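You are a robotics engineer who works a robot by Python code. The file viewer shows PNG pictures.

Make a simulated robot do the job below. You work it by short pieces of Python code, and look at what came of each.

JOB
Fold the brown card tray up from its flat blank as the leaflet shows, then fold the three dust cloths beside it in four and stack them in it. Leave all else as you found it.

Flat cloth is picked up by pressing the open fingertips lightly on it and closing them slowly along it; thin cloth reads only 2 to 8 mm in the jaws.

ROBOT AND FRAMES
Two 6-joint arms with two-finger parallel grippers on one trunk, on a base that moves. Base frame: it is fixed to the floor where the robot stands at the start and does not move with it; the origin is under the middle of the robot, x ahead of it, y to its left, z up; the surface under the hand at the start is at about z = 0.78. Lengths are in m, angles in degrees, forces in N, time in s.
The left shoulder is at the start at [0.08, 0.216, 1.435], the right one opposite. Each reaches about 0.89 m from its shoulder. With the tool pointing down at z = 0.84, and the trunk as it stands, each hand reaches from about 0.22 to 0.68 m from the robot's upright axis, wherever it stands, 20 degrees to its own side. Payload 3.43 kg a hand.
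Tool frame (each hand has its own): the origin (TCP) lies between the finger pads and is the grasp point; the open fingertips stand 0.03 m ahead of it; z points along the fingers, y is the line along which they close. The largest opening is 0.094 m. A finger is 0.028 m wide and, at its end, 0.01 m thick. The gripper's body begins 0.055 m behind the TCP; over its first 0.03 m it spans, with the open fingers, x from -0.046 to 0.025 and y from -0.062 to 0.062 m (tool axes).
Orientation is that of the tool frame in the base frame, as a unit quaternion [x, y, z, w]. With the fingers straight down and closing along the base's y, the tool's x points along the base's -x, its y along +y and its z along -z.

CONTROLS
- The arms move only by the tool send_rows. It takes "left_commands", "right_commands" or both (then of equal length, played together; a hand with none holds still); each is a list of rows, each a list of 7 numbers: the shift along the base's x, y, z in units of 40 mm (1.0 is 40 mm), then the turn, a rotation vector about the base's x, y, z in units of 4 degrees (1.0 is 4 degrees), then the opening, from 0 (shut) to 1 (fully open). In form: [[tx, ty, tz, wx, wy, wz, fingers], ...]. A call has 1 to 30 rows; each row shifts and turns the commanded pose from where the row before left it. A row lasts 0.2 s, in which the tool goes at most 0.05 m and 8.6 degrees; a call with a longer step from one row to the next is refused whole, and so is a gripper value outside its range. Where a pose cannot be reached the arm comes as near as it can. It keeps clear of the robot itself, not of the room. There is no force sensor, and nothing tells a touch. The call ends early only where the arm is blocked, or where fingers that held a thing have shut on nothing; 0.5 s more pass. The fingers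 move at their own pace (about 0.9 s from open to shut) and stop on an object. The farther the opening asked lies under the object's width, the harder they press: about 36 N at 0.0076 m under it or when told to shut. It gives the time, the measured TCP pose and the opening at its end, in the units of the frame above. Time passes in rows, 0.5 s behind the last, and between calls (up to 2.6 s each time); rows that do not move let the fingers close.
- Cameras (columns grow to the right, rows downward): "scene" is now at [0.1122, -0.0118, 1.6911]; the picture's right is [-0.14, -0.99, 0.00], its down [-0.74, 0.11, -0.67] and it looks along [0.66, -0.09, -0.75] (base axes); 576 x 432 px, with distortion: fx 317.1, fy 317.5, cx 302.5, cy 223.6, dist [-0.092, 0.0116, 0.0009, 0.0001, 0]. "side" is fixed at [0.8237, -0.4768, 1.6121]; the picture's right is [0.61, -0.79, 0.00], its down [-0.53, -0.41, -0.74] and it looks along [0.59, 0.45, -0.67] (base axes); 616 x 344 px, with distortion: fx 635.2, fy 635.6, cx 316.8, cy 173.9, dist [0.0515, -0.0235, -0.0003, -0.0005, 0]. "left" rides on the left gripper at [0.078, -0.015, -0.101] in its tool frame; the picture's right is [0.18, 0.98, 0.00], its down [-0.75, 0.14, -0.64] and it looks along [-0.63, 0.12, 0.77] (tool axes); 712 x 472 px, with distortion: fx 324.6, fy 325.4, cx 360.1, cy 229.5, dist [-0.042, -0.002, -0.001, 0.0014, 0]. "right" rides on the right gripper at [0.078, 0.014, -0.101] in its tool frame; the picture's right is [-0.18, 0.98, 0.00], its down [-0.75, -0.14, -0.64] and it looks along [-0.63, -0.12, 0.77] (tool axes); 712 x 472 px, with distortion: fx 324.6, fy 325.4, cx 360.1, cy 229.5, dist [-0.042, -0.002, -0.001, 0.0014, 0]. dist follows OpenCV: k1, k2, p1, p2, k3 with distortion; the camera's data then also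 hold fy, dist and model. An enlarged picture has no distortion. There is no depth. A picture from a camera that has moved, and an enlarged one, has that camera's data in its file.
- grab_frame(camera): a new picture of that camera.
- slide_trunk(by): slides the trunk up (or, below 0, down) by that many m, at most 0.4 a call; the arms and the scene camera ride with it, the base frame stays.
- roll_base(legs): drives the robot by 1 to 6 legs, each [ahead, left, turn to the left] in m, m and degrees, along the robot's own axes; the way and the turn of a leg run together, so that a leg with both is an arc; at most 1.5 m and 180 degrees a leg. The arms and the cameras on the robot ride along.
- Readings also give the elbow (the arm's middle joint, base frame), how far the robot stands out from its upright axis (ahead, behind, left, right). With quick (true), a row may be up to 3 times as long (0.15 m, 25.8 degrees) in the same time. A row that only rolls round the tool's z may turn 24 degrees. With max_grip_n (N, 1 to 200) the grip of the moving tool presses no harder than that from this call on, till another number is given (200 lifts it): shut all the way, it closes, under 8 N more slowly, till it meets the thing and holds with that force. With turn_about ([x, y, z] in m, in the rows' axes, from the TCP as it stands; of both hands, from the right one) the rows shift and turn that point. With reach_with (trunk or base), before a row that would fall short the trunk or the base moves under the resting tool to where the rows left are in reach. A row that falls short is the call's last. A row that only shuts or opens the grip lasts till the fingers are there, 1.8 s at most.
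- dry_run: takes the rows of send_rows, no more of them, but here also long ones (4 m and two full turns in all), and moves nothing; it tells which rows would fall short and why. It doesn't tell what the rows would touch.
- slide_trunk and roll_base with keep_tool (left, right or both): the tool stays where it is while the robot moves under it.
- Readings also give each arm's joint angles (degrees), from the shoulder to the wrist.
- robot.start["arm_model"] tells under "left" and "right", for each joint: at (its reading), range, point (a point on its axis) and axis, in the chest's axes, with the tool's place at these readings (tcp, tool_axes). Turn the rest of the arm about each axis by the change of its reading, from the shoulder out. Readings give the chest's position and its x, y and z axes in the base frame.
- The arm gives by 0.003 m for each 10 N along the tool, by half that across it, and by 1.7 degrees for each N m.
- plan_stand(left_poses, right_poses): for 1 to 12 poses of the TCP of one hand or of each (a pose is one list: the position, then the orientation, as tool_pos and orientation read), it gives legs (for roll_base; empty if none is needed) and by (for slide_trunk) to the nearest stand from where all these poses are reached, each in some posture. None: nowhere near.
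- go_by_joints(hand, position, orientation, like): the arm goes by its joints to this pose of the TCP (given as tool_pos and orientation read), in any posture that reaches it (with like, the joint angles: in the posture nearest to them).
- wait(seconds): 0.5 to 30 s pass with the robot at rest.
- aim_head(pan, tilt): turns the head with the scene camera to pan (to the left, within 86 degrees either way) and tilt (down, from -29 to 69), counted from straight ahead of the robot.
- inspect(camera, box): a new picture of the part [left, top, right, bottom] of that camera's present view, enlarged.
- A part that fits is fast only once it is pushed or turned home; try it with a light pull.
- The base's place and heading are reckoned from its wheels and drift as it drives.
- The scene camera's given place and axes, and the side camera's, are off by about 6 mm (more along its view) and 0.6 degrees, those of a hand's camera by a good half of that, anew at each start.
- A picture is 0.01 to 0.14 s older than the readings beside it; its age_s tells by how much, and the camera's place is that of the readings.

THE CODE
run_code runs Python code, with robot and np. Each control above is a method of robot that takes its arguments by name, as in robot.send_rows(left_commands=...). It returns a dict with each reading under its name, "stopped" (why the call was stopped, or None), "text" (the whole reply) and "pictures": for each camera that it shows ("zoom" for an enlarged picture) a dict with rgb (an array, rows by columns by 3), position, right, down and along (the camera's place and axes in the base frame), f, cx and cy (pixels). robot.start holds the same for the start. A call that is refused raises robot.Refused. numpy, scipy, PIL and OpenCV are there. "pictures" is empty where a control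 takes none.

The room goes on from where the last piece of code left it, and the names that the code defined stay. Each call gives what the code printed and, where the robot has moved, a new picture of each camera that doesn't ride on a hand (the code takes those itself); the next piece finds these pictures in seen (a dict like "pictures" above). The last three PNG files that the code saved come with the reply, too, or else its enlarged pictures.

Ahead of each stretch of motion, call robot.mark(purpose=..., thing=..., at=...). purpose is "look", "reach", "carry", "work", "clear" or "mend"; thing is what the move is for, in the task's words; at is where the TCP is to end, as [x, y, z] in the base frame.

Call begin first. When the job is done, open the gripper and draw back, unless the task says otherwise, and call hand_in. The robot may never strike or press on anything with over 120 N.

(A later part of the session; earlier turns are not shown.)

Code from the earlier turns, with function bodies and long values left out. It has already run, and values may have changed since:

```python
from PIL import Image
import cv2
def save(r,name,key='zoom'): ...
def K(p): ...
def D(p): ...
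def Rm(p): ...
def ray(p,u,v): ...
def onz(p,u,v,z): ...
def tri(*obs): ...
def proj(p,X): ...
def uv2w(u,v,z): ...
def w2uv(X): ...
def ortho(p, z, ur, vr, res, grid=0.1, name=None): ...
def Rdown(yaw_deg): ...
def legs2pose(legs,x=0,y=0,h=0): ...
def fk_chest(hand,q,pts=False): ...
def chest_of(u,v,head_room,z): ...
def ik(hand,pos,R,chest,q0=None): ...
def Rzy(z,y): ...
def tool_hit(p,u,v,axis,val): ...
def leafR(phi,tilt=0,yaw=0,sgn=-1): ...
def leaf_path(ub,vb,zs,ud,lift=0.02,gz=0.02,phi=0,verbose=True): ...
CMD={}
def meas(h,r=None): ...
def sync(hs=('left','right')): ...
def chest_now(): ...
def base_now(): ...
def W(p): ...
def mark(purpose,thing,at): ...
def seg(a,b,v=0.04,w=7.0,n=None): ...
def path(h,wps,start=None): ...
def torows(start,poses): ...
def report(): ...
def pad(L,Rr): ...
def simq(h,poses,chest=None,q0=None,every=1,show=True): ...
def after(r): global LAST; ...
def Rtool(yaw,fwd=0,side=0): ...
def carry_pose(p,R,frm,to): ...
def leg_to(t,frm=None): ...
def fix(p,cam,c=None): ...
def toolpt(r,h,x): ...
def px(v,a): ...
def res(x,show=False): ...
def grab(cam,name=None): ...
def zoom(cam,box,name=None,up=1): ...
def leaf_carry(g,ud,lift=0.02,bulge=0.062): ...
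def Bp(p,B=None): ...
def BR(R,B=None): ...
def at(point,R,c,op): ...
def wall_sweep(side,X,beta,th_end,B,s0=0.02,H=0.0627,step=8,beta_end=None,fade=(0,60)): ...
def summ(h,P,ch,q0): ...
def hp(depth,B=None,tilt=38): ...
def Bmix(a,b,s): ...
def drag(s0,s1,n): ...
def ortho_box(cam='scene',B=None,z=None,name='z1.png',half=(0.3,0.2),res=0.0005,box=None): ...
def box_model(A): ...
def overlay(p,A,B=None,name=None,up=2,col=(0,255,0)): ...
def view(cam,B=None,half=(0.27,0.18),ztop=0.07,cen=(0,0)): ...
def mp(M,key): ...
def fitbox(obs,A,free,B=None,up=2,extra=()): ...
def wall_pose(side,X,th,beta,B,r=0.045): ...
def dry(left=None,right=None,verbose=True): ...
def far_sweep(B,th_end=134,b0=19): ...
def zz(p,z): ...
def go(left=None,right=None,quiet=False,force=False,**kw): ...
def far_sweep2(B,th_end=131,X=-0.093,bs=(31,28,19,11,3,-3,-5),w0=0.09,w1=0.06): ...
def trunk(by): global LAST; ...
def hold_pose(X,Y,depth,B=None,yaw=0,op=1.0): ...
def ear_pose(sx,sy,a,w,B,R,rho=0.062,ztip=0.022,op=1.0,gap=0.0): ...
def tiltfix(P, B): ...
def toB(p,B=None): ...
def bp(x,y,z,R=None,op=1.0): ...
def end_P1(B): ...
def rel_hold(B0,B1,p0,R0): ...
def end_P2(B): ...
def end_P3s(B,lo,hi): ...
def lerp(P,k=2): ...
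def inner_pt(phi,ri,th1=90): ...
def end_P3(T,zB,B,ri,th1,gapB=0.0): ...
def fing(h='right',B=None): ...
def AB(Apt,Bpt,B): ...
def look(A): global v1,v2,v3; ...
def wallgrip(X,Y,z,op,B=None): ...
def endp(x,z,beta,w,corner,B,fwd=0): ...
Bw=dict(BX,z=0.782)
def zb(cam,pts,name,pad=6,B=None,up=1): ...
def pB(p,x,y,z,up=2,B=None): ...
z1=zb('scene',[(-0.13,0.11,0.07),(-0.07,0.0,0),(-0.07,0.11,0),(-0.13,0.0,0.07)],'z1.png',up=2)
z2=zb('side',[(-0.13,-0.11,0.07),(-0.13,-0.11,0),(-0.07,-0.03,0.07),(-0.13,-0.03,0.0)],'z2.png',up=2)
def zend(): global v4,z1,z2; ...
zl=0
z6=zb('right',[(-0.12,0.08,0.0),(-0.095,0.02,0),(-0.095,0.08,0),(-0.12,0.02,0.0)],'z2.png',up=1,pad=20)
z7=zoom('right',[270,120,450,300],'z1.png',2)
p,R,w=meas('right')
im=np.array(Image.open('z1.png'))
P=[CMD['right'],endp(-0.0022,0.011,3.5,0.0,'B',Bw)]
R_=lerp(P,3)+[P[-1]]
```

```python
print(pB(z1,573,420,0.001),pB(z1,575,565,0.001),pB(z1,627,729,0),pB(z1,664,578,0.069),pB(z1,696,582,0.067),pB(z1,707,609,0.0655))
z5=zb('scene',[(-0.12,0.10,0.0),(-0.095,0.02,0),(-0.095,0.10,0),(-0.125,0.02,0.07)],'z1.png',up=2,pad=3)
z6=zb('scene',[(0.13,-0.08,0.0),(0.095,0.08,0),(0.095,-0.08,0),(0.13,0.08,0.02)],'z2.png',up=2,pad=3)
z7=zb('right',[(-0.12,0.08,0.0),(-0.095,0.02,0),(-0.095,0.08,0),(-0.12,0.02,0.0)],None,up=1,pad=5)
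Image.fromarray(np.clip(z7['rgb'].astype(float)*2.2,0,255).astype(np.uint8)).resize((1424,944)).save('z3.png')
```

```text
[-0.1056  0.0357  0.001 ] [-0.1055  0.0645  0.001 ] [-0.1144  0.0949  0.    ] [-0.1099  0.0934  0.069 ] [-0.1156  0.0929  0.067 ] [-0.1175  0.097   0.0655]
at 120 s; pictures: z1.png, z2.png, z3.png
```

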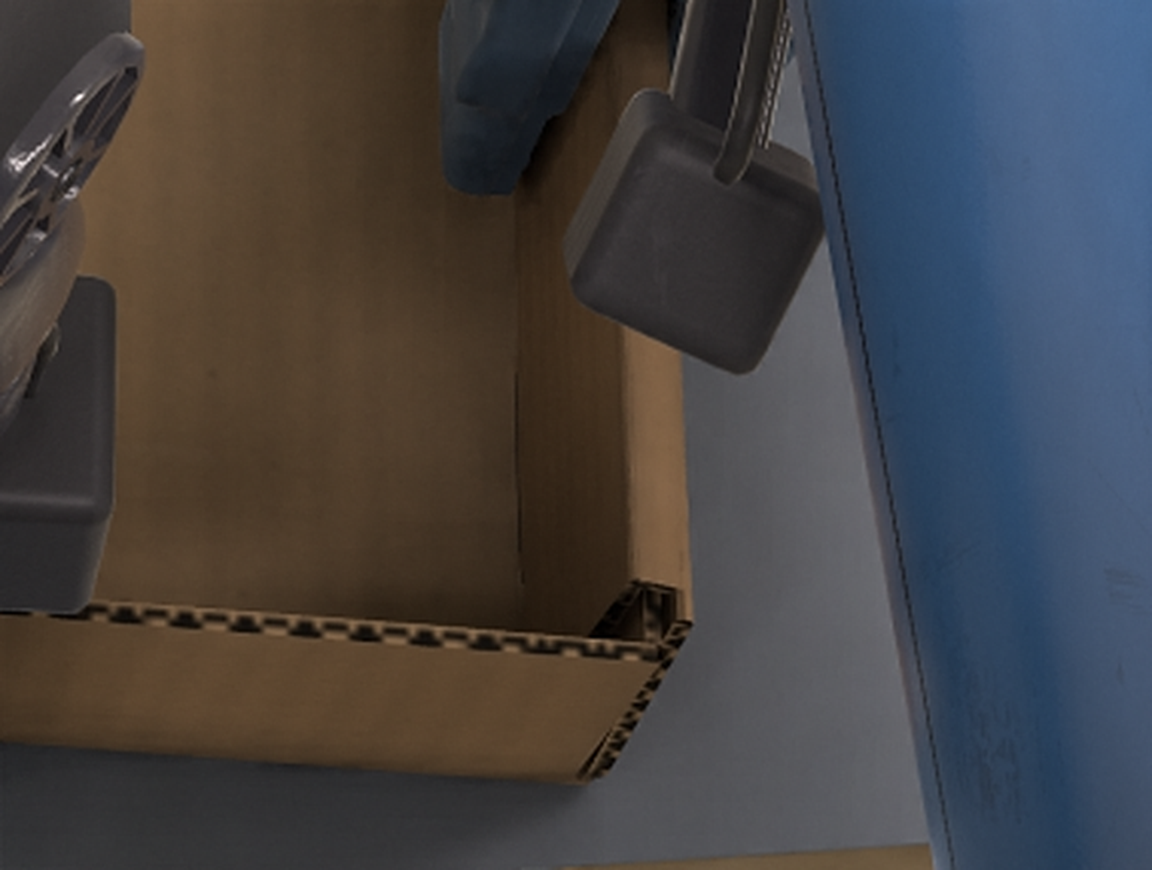

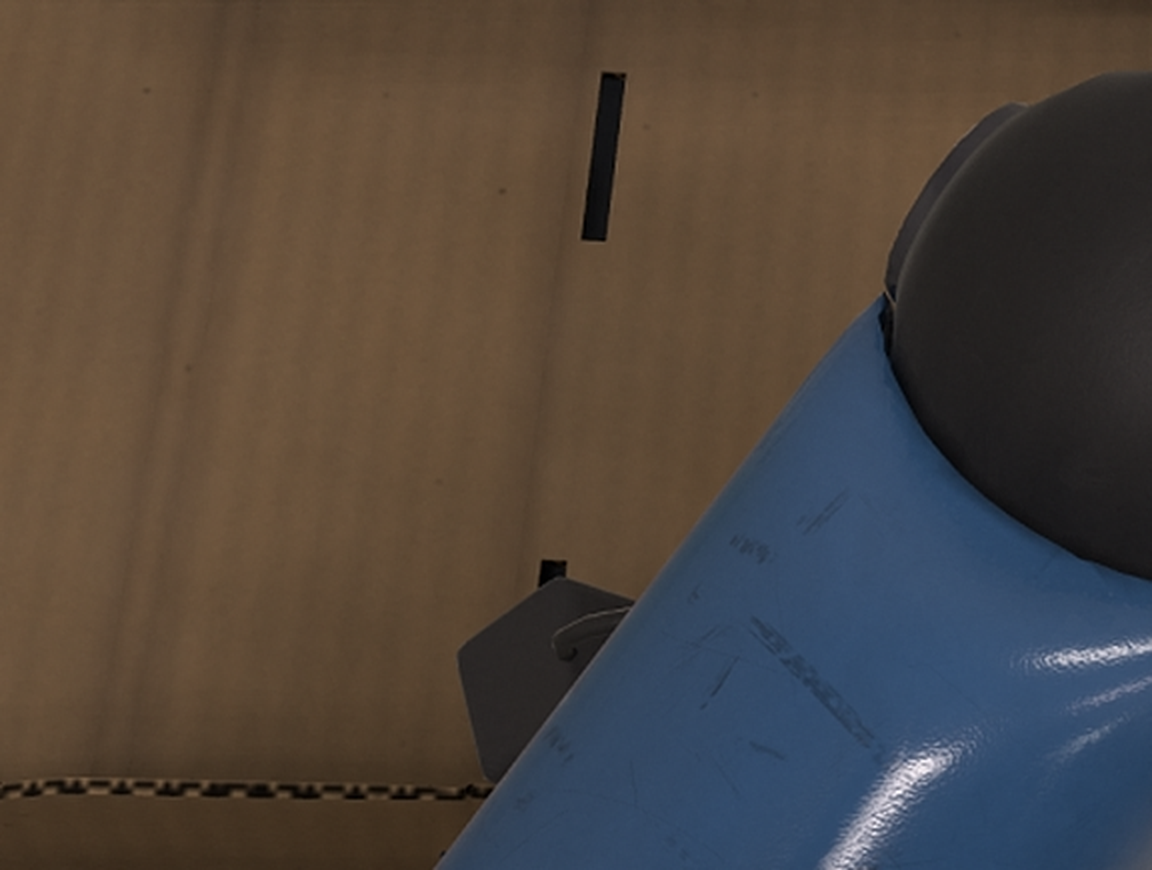

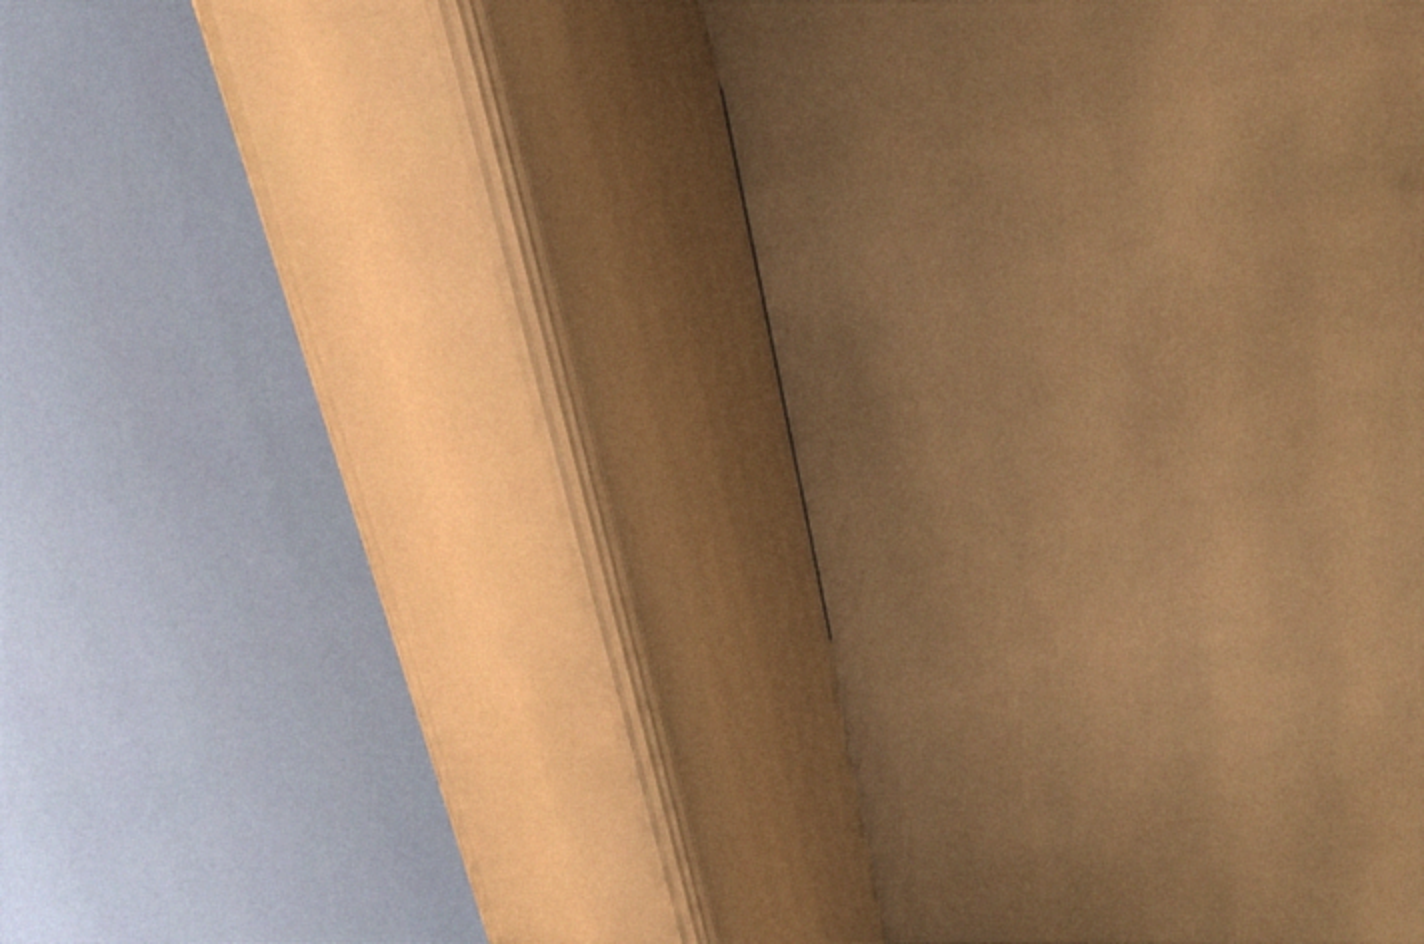

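```python
for zl in (0.008,0.010,0.012):
    print(zl,pB(z6,626,73,0.001+zl),pB(z6,607,240,0.001+zl),pB(z6,602,73,0.001+zl),pB(z6,582,240,0.001+zl),pB(z6,566,561,0.001+zl))
print(pB(z5,516,375,0.001),pB(z5,520,545,0.001),pB(z5,588,782,0.0),pB(z5,598,778,0.001))
z8=zb('side',[(0.13,-0.08,0.0),(0.095,0.08,0),(0.095,-0.08,0),(0.13,0.08,0.02)],'z2.png',up=2,pad=3)
z9=zb('side',[(-0.125,-0.105,0.075),(-0.125,-0.105,0.0),(-0.10,-0.085,0.075),(-0.125,-0.085,0.05)],'z3.png',up=2,pad=4)
```

```text
0.008 [ 0.1132 -0.0701  0.009 ] [ 0.1128 -0.0337  0.009 ] [ 0.1178 -0.0698  0.009 ] [ 0.1175 -0.0334  0.009 ] [0.1128 0.0322 0.009 ]
0.01 [ 0.113  -0.0689  0.011 ] [ 0.1125 -0.0326  0.011 ] [ 0.1175 -0.0686  0.011 ] [ 0.1172 -0.0323  0.011 ] [0.1126 0.0331 0.011 ]
0.012 [ 0.1127 -0.0678  0.013 ] [ 0.1123 -0.0315  0.013 ] [ 0.1173 -0.0674  0.013 ] [ 0.1169 -0.0312  0.013 ] [0.1123 0.034  0.013 ]
[-0.1054  0.0352  0.001 ] [-0.1055  0.0611  0.001 ] [-0.1145  0.095   0.    ] [-0.1157  0.0947  0.001 ]
at 120 s; pictures: z2.png, z3.png
```

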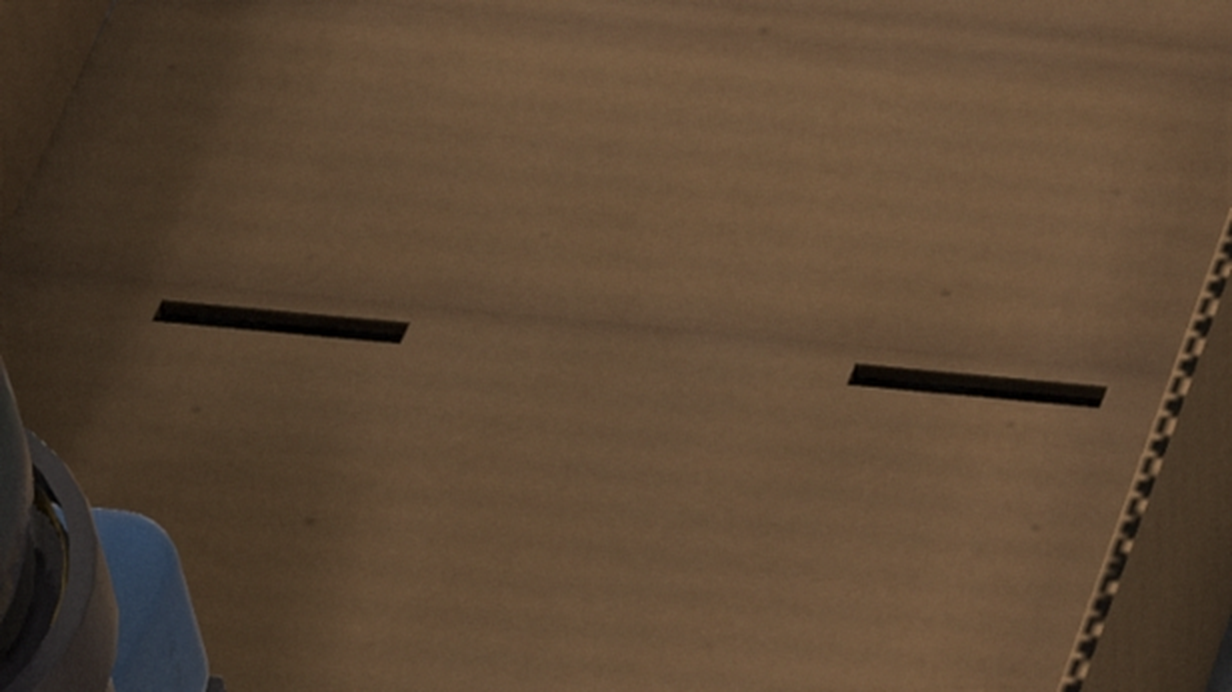

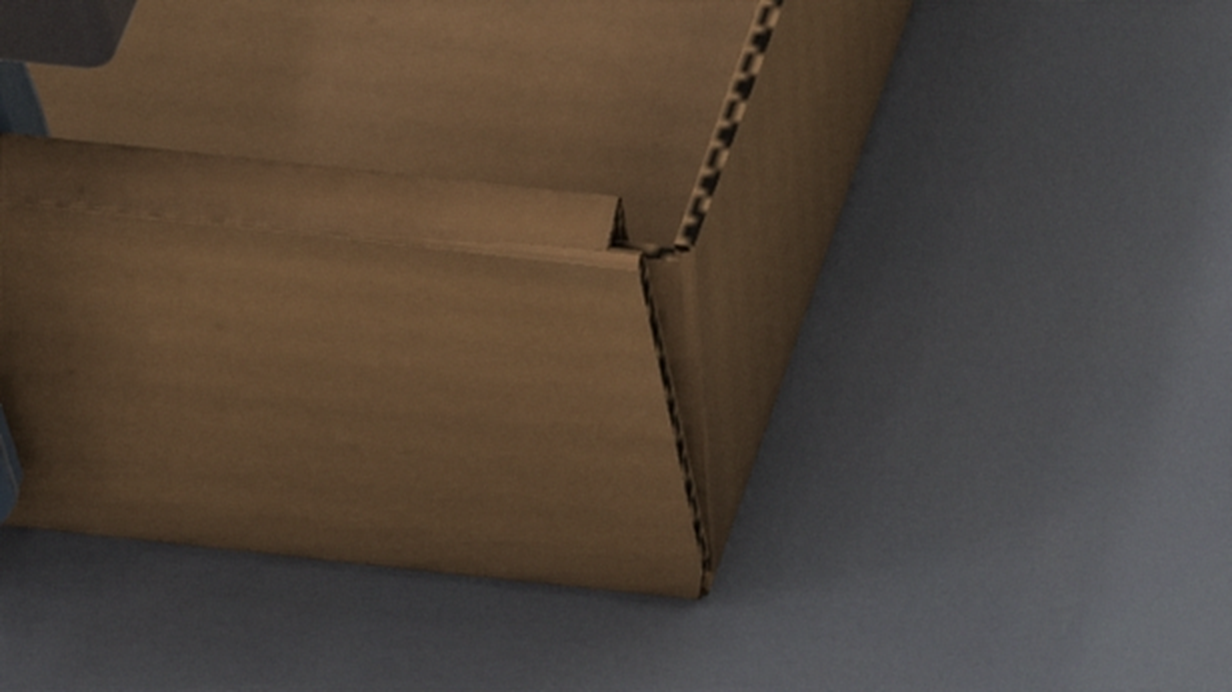

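```python
P=[CMD['right'],endp(-0.0032,0.011,1.0,0.0,'B',Bw),endp(-0.0032,0.002,0.8,0.0,'B',Bw)]
R_=lerp(P,2)+[P[-1]]
mark('work','card tray: press the right inner wall down into its slots',R_[-1][0])
r=go(right=R_)
print(fing('right'))
zend()
```

```text
left [ 1.2173 -0.4932  0.818 ] err mm [-0.6  2.3  0. ] deg 0.2 w 0.0233 q [-41.1, 7.2, 0.0, 97.8, -0.9, -104.0, -55.6]
right [ 1.0862 -0.576   0.824 ] err mm [-0.1 -0.  10. ] deg 0.4 w 0.0133 q [-5.2, 6.0, 0.0, 100.4, 1.0, -106.0, 12.2]
t 120.6 chest z 1.3302 stopped None
{'Ao': (-0.0199, 0.0123), 'Ap': (-0.0099, 0.0121), 'B': (0.0034, 0.0119)}
at 121 s; pictures: scene, side, z1.png, z2.png, z3.png
```

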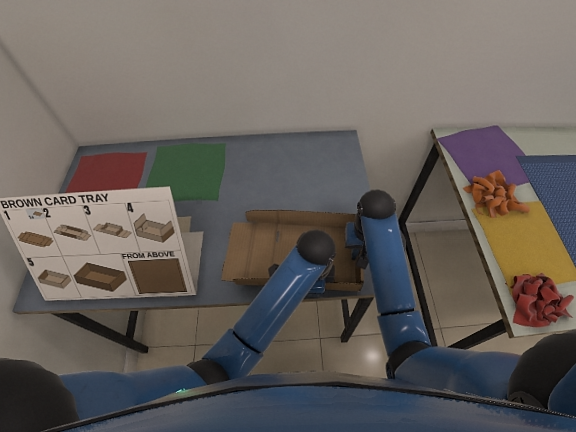

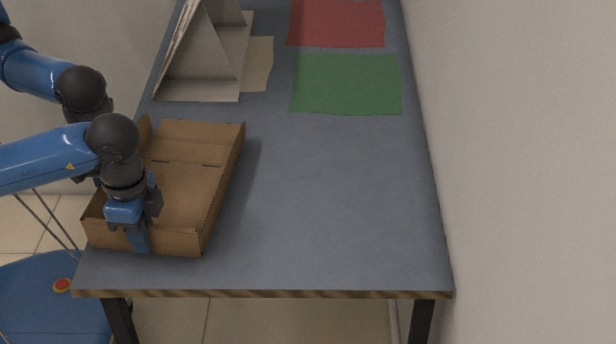

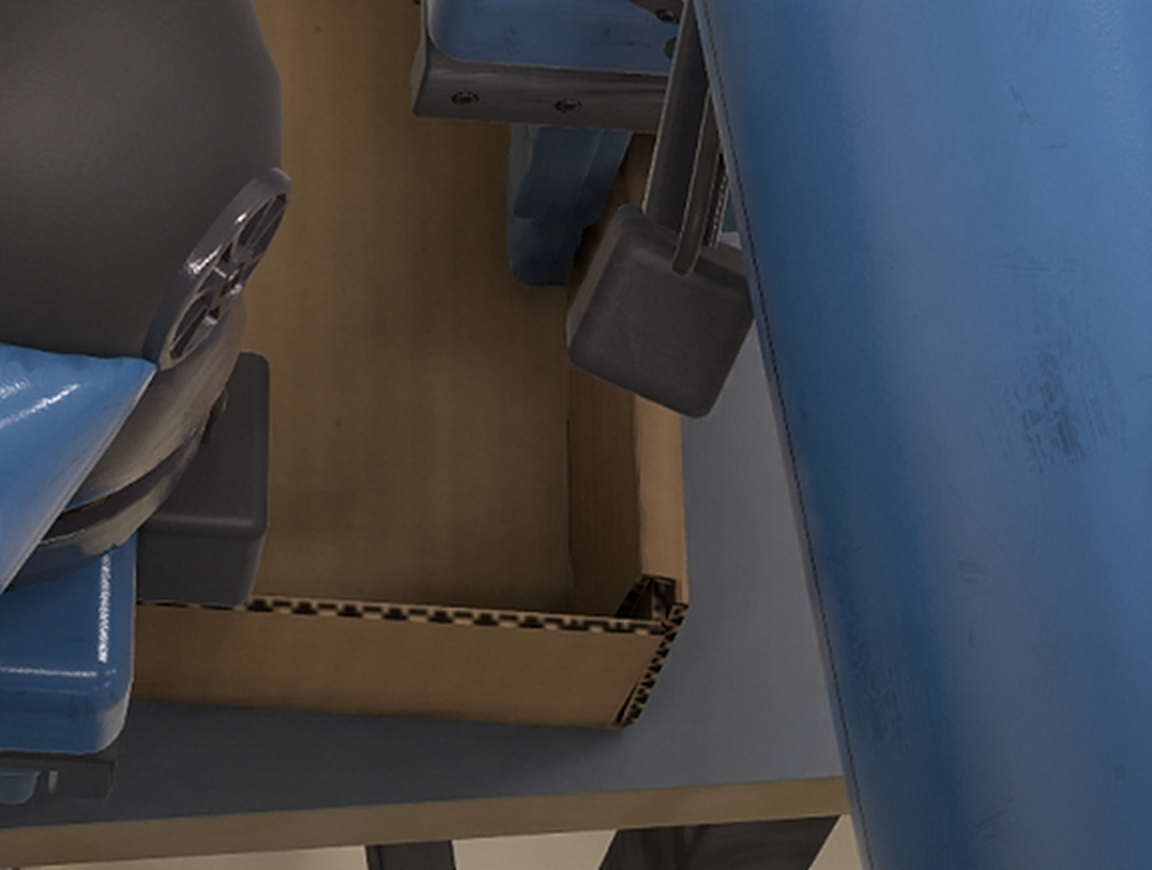

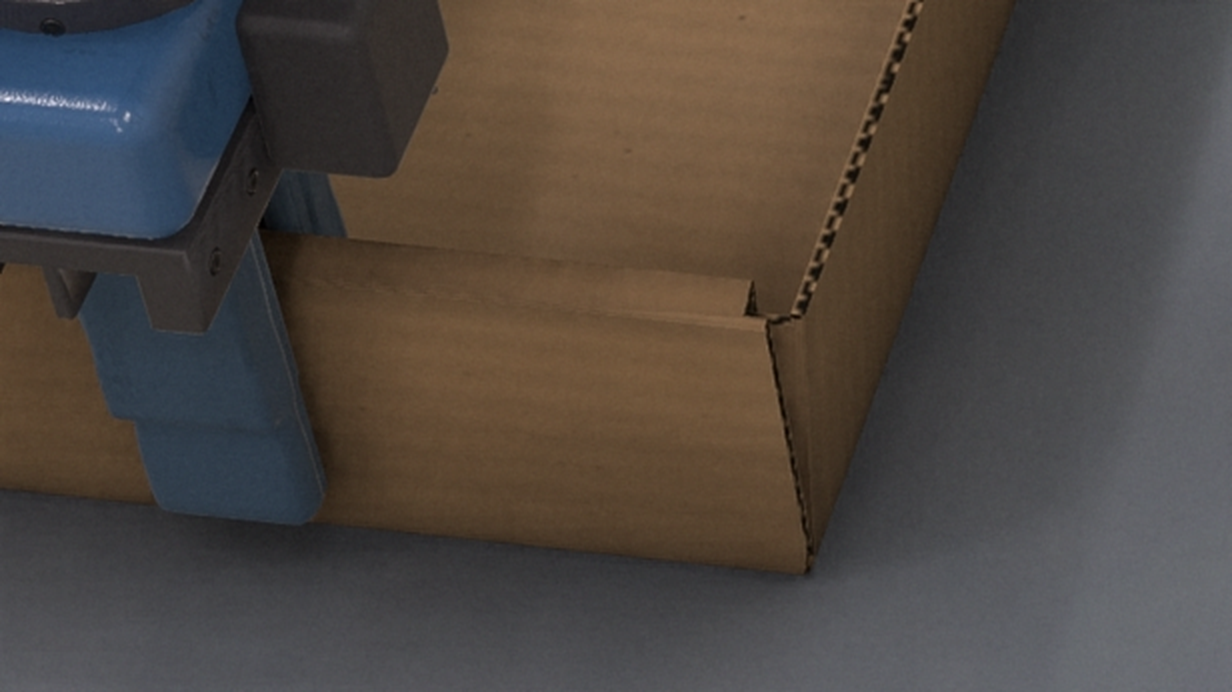

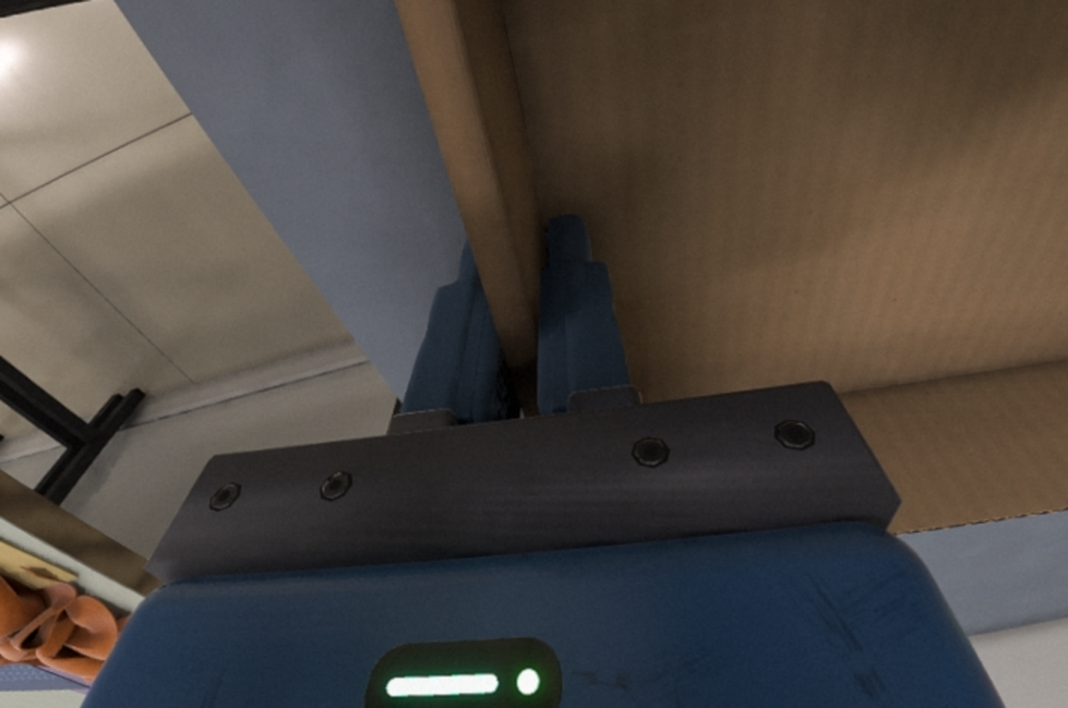

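```python
print(r['text'][-600:])
P=[CMD['right'],endp(-0.0032,0.009,0.5,0.0,'B',Bw),endp(-0.0015,0.009,-2.5,0.0,'B',Bw)]
R_=lerp(P,2)+[P[-1]]
mark('work','card tray: press the foot of the right inner wall out against the ears',R_[-1][0])
r=go(right=R_)
print(fing('right'))
zend()
print(pB(z1,573,420,0.001))
z7=zb('right',[(-0.12,0.08,0.0),(-0.095,0.02,0),(-0.095,0.08,0),(-0.12,0.02,0.0)],None,up=1,pad=5)
Image.fromarray(np.clip(z7['rgb'].astype(float)*2.2,0,255).astype(np.uint8)).resize((1424,944)).save('z3.png')
```

```text
55.6]
left_elbow: [1.293, 0.657, 0.976]
right_tool_pos: [1.2141, 0.1937, 0.824]
right_orientation: [0.503, 0.864, 0.006, 0.007]
right_grip_width: 0.0133
right_joint angles: [-5.2, 6.0, 0.0, 100.4, 1.0, -106.0, 12.2]
right_elbow: [1.002, 0.427, 0.974]
right joints allow a turn about the tool's z of: [160.0, -180.0]
trunk travel left (down, up): [-0.662, 0.178]
robot x, y, heading: [1.081, 0.6726, -53.6]
stands out: [0.52, 0.4, 0.33, 0.38]
chest position: [1.078, 0.6777, 1.3302]
chest axes: [[0.5924, -0.8057, 0.0022], [0.8057, 0.5924, -0.0005], [-0.0009, 0.002, 1.0]]
head pan, tilt: [-3.0, 57.9]
left [ 1.2169 -0.4946  0.8178] err mm [-1.1  0.9 -0.2] deg 0.2 w 0.0233 q [-41.1, 7.2, 0.0, 98.0, -0.9, -104.1, -55.6]
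right [ 1.0865 -0.5761  0.8239] err mm [ 0.2 -0.1  2.9] deg 1.3 w 0.0133 q [-6.5, 6.1, 0.0, 100.5, -1.3, -106.7, 12.8]
t 121.7 chest z 1.3298 stopped None
{'Ao': (-0.019, 0.0116), 'Ap': (-0.009, 0.0118), 'B': (0.0043, 0.012)}
[-0.1057  0.0345  0.001 ]
at 122 s; pictures: scene, side, z1.png, z2.png, z3.png
```

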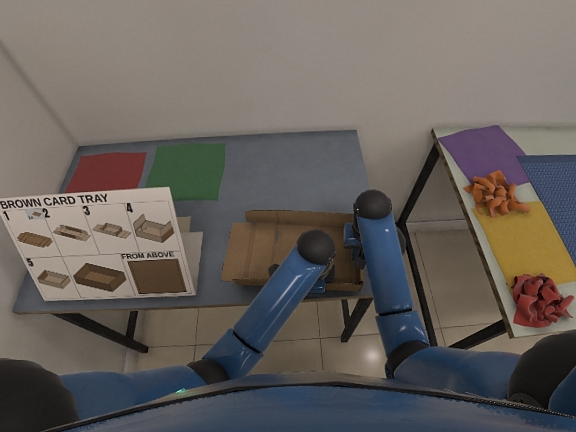

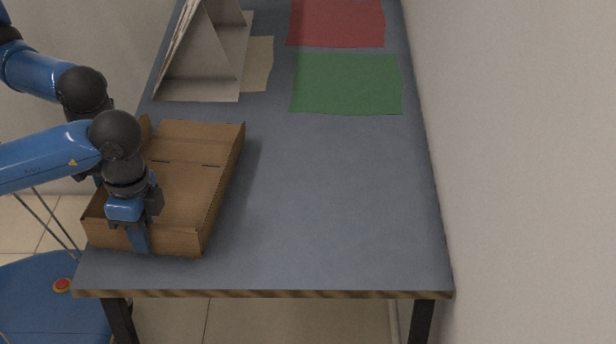

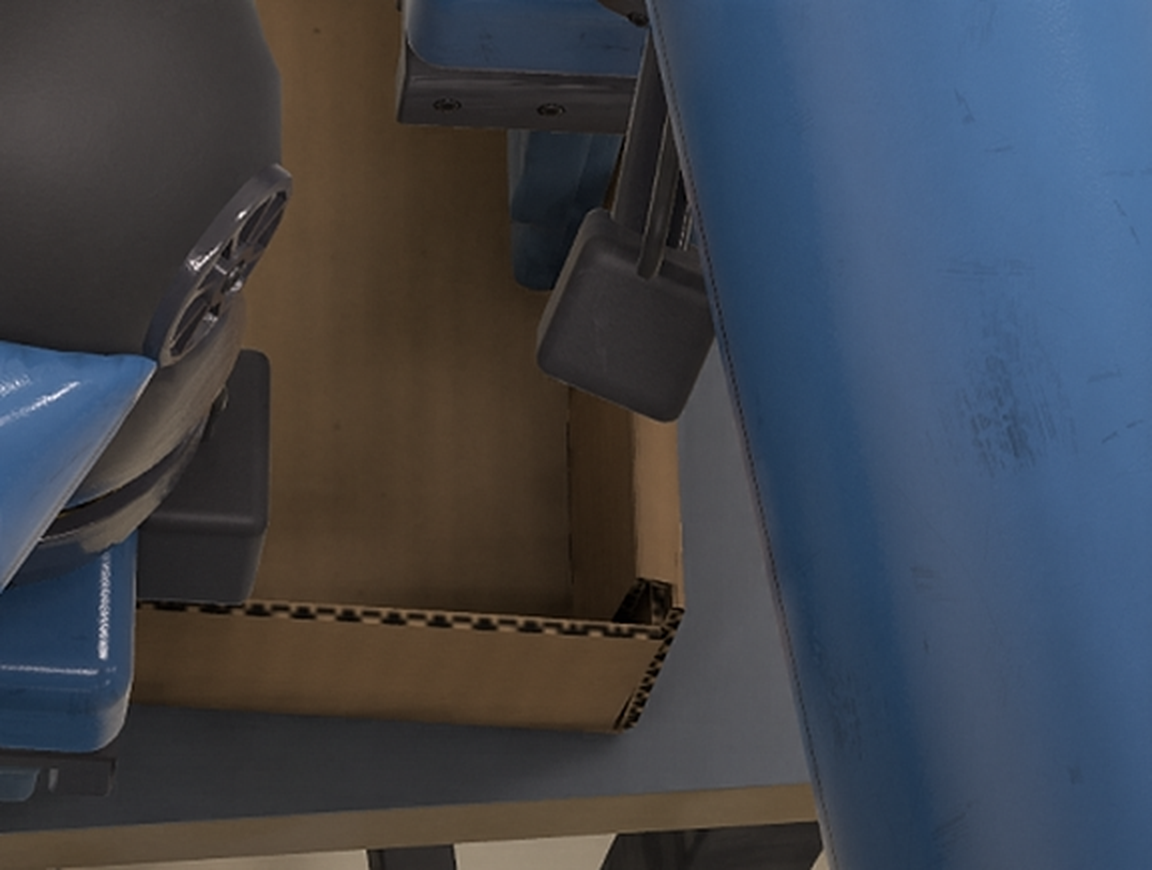

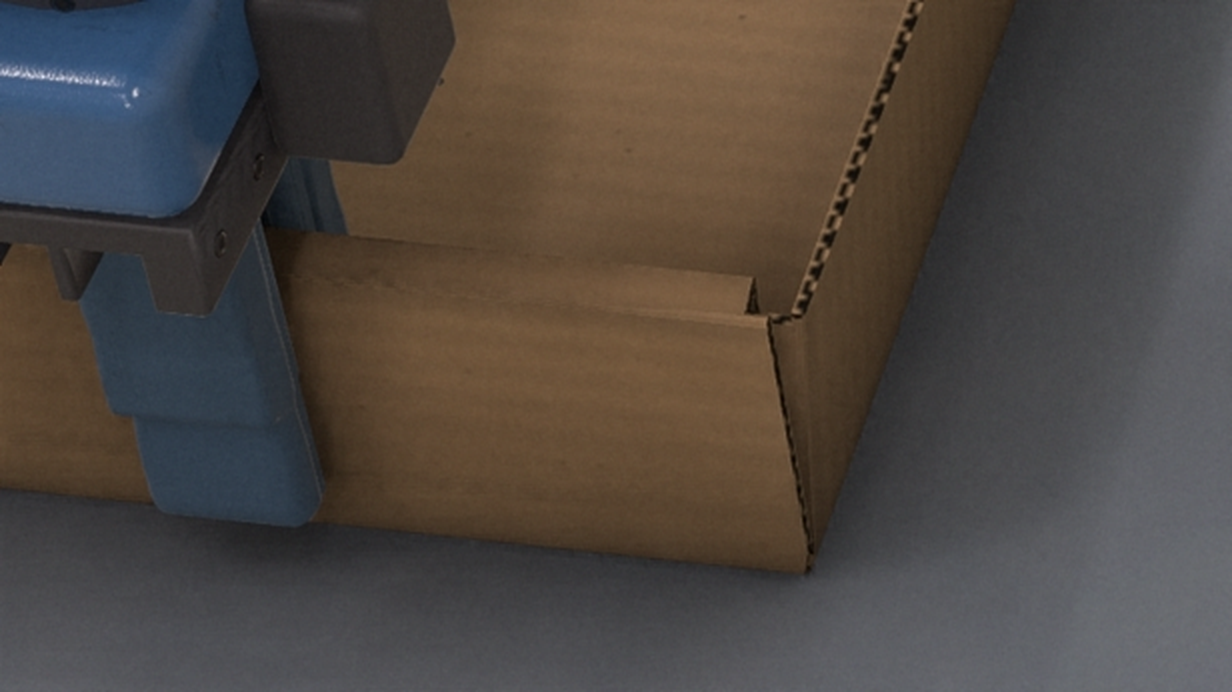

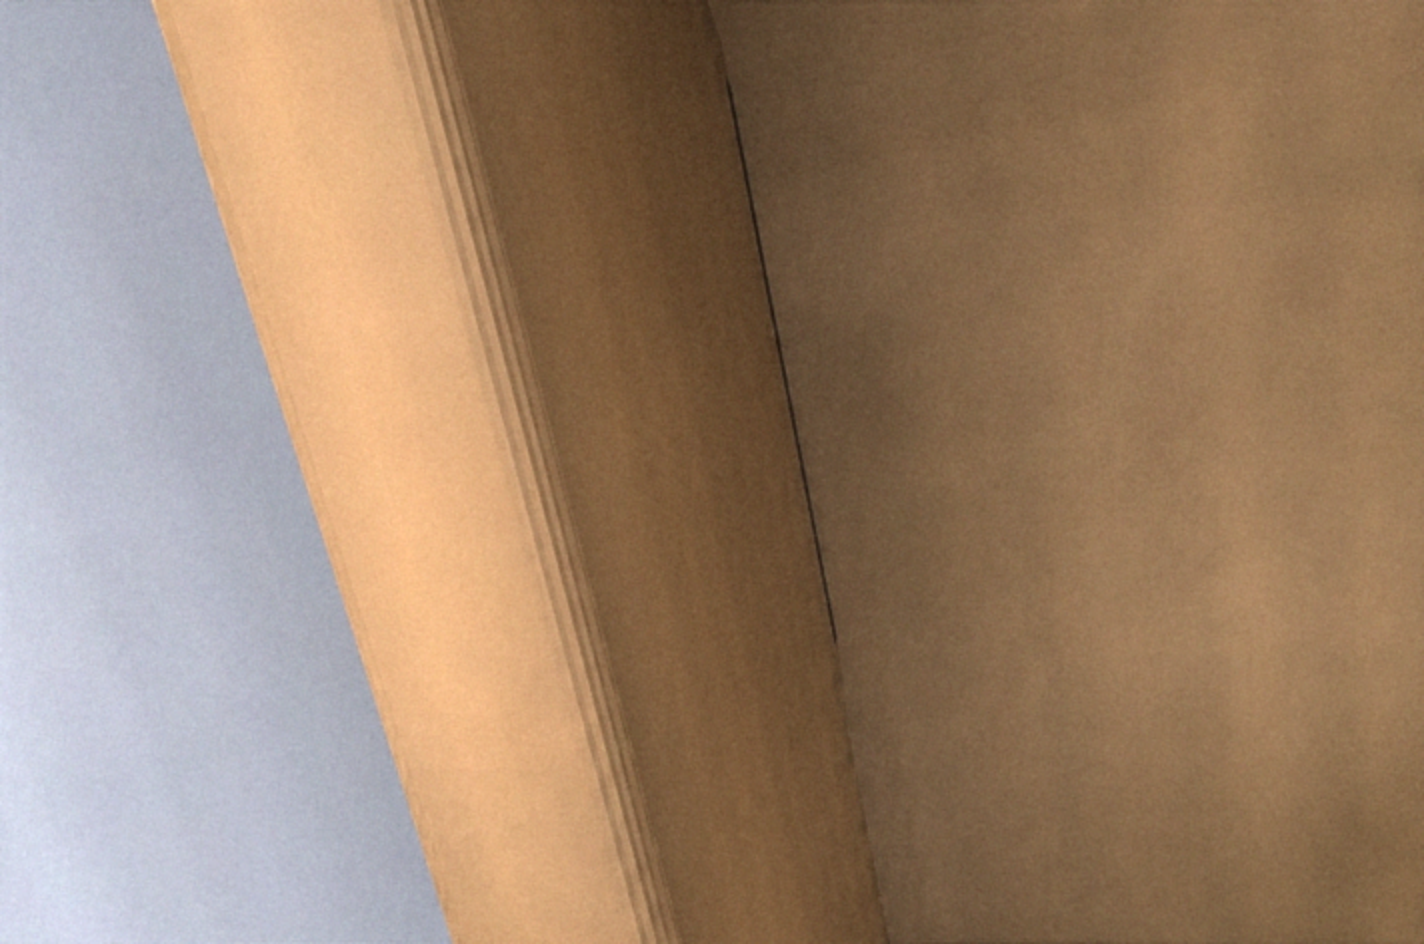

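```python
P=[CMD['right'],endp(-0.0025,0.009,0.5,0.0,'B',Bw),endp(-0.0025,0.003,0.5,0.0,'B',Bw)]
R_=lerp(P,3)+[P[-1]]
mark('work','card tray: press the right inner wall down into its slots',R_[-1][0])
r=go(right=R_,max_grip_n=12)
print(fing('right'))
zend()
z7=zb('right',[(-0.12,0.08,0.0),(-0.095,0.02,0),(-0.095,0.08,0),(-0.12,0.02,0.0)],None,up=1,pad=5)
Image.fromarray(np.clip(z7['rgb'].astype(float)*2.2,0,255).astype(np.uint8)).resize((1424,944)).save('z3.png')
```

```text
left [ 1.2173 -0.4938  0.8178] err mm [-0.6  1.7 -0.2] deg 0.2 w 0.0233 q [-41.1, 7.2, 0.0, 97.9, -0.9, -104.1, -55.6]
right [ 1.0863 -0.5759  0.8215] err mm [ 0.5 -0.   6.5] deg 0.6 w 0.0137 q [-5.5, 5.8, 0.0, 100.4, 0.4, -105.6, 12.4]
t 123.2 chest z 1.33 stopped None
{'Ao': (-0.0198, 0.0096), 'Ap': (-0.0098, 0.0096), 'B': (0.0039, 0.0094)}
at 123 s; pictures: scene, side, z1.png, z2.png, z3.png
```

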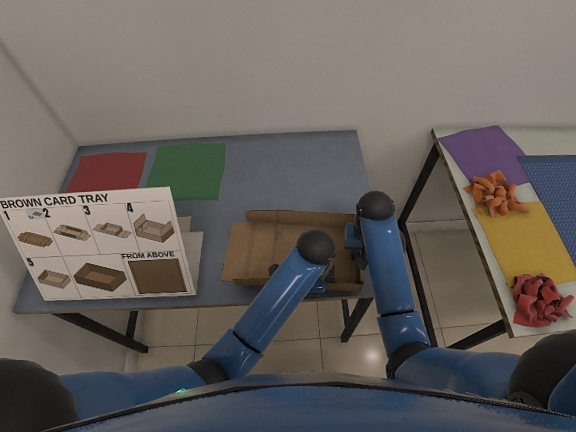

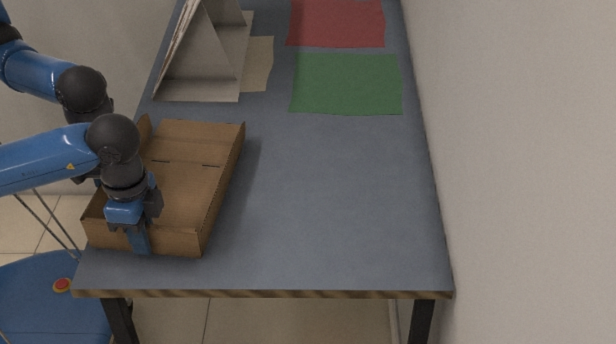

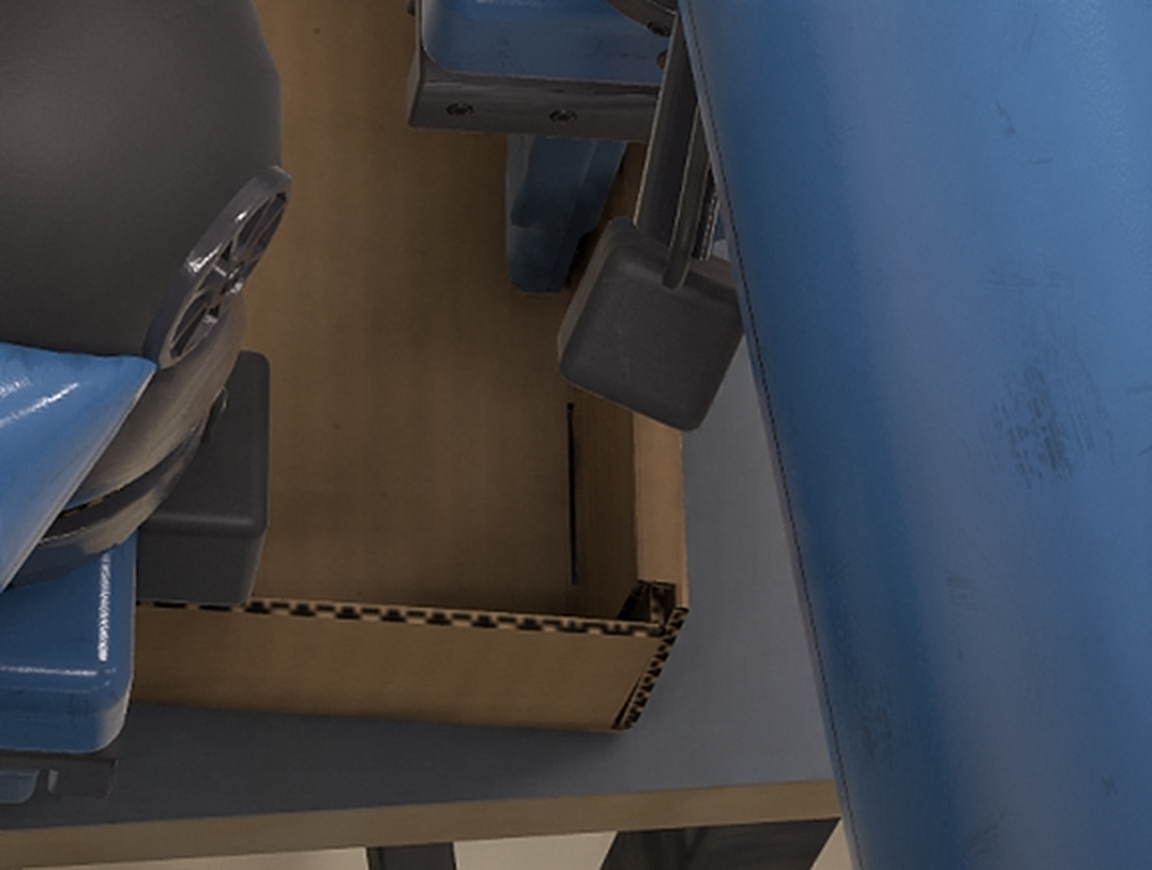

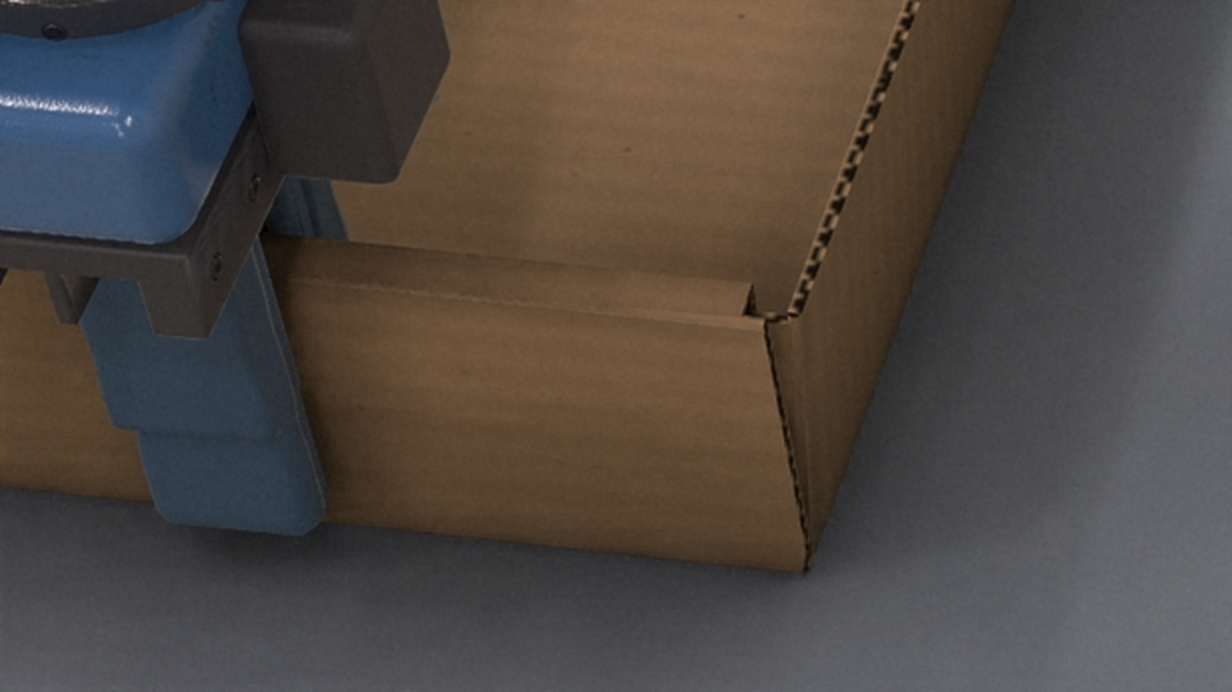

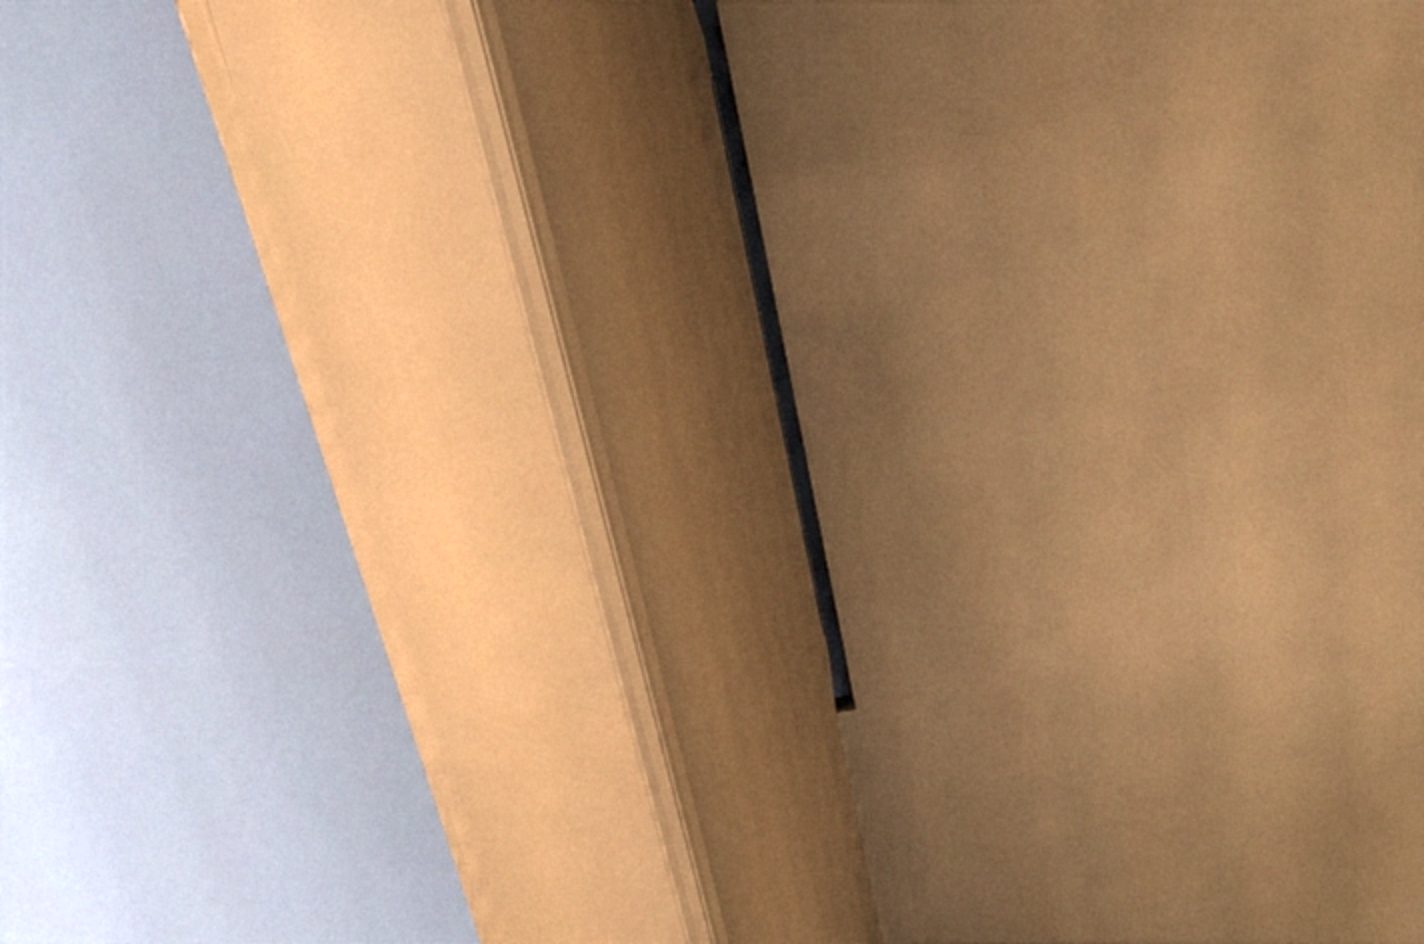

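```python
print(r['text'][:300])
Lw=(np.array([1.41,-0.45,0.93]),Rtool(-30,10),0.6)
L_=path('left',[((1.2172,-0.4947,0.86),None,0.3,0.03),((1.225,-0.495,0.895),BR(Rtool(-90,5),Bw),0.3,0.04),((1.29,-0.48,0.925),Rtool(-72,8),0.5,0.04,8),(Lw[0],Lw[1],Lw[2],0.04,8)])
P=[CMD['right'],endp(-0.0025,0.010,0.5,0.0,'B',Bw)]
pp=endp(-0.0025,0.010,0.5,0.0,'B',Bw)
R_=lerp(P,2)+[(pp[0],pp[1],0.27)]*(len(L_)-2)
print(len(L_),dry(L_,R_,False))
mark('clear','card tray: let go of the right end wall, left hand out of the tray',Lw[0])
r=go(L_,R_,max_grip_n=200)
zend()
z7=zb('right',[(-0.12,0.08,0.0),(-0.095,0.02,0),(-0.095,0.08,0),(-0.12,0.02,0.0)],None,up=1,pad=5)
Image.fromarray(np.clip(z7['rgb'].astype(float)*2.2,0,255).astype(np.uint8)).resize((1424,944)).save('z3.png')
z1=zb('scene',[(-0.13,0.11,0.07),(-0.07,-0.11,0),(-0.07,0.11,0),(-0.13,-0.11,0.07)],'z1.png',up=2)
```

```text
t: 123.2
left_tool_pos: [1.2694, 0.3382, 0.8178]
left_orientation: [0.966, 0.257, 0.004, 0.012]
left_grip_width: 0.0233
left_joint angles: [-41.1, 7.2, 0.0, 97.9, -0.9, -104.1, -55.6]
left_elbow: [1.293, 0.657, 0.975]
right_tool_pos: [1.2141, 0.1938, 0.8215]
right_orientation: [0.503, 0.864, 0.001, 
dry: left hand would fall short: row 4, 5, 6, 7 (row 4: joint 5 at its end (1 is at the shoulder); short by 0.01 m and 3.0 degrees; the last pose is in reach with the trunk moved by 0.05 m; with reach_with the robot looks for a place from which the rows are in reach)
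13 False
dry: left hand would fall short: row 4, 5, 6, 7 (row 4: joint 5 at its end (1 is at the shoulder); short by 0.01 m and 3.0 degrees; the last pose is in reach with the trunk moved by 0.05 m; with reach_with the robot looks for a place from which the rows are in reach)
Traceback (most recent call last):
  File "code94", line 9, in <module>
    r=go(L_,R_,max_grip_n=200)
  File "code45", line 7, in go
    if not force and not dry(left,right,False): raise RuntimeError('dry run failed')
                                                ^^^^^^^^^^^^^^^^^^^^^^^^^^^^^^^^^^^^
RuntimeError: dry run failed
at 123 s; pictures: scene, side
```

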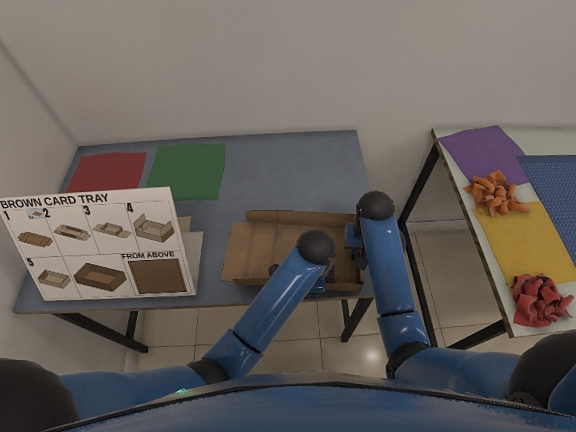

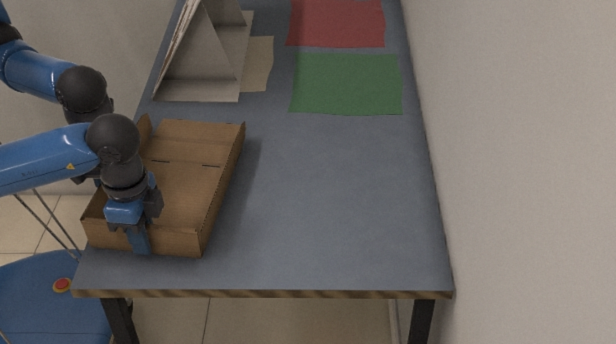

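```python
Lw=(np.array([1.41,-0.46,0.93]),Rtool(-30,12,-5),0.6)
L_=path('left',[((1.2172,-0.4947,0.855),BR(Rtool(-90,0,-5),Bw),0.3,0.03),((1.225,-0.497,0.895),BR(Rtool(-90,5,-12),Bw),0.3,0.03),((1.29,-0.485,0.92),Rtool(-72,10,-12),0.5,0.04,8),(Lw[0],Lw[1],Lw[2],0.04,8)])
R_=lerp(P,2)+[(pp[0],pp[1],0.27)]*(len(L_)-2)
print(len(L_),dry(L_,R_,False))
mark('clear','card tray: let go of the right end wall, left hand out of the tray',Lw[0])
r=go(L_,R_,max_grip_n=200)
zend()
z7=zb('right',[(-0.12,0.08,0.0),(-0.095,0.02,0),(-0.095,0.08,0),(-0.12,0.02,0.0)],None,up=1,pad=5)
Image.fromarray(np.clip(z7['rgb'].astype(float)*2.2,0,255).astype(np.uint8)).resize((1424,944)).save('z3.png')
z1=zb('scene',[(-0.13,0.11,0.07),(-0.07,-0.11,0),(-0.07,0.11,0),(-0.13,-0.11,0.07)],'z1.png',up=2)
```

```text
14 True
left [ 1.4103 -0.4583  0.9292] err mm [ 0.3  1.7 -0.8] deg 0.3 w 0.0562 q [-13.2, -13.3, 0.0, 140.0, 2.1, -113.7, -14.3]
right [ 1.0859 -0.5756  0.8225] err mm [0.1 0.3 0.5] deg 0.2 w 0.0255 q [-5.5, 5.9, 0.0, 100.5, 0.4, -106.4, 12.4]
t 126.5 chest z 1.3299 stopped None
at 126 s; pictures: scene, side, z2.png, z3.png, z1.png
```

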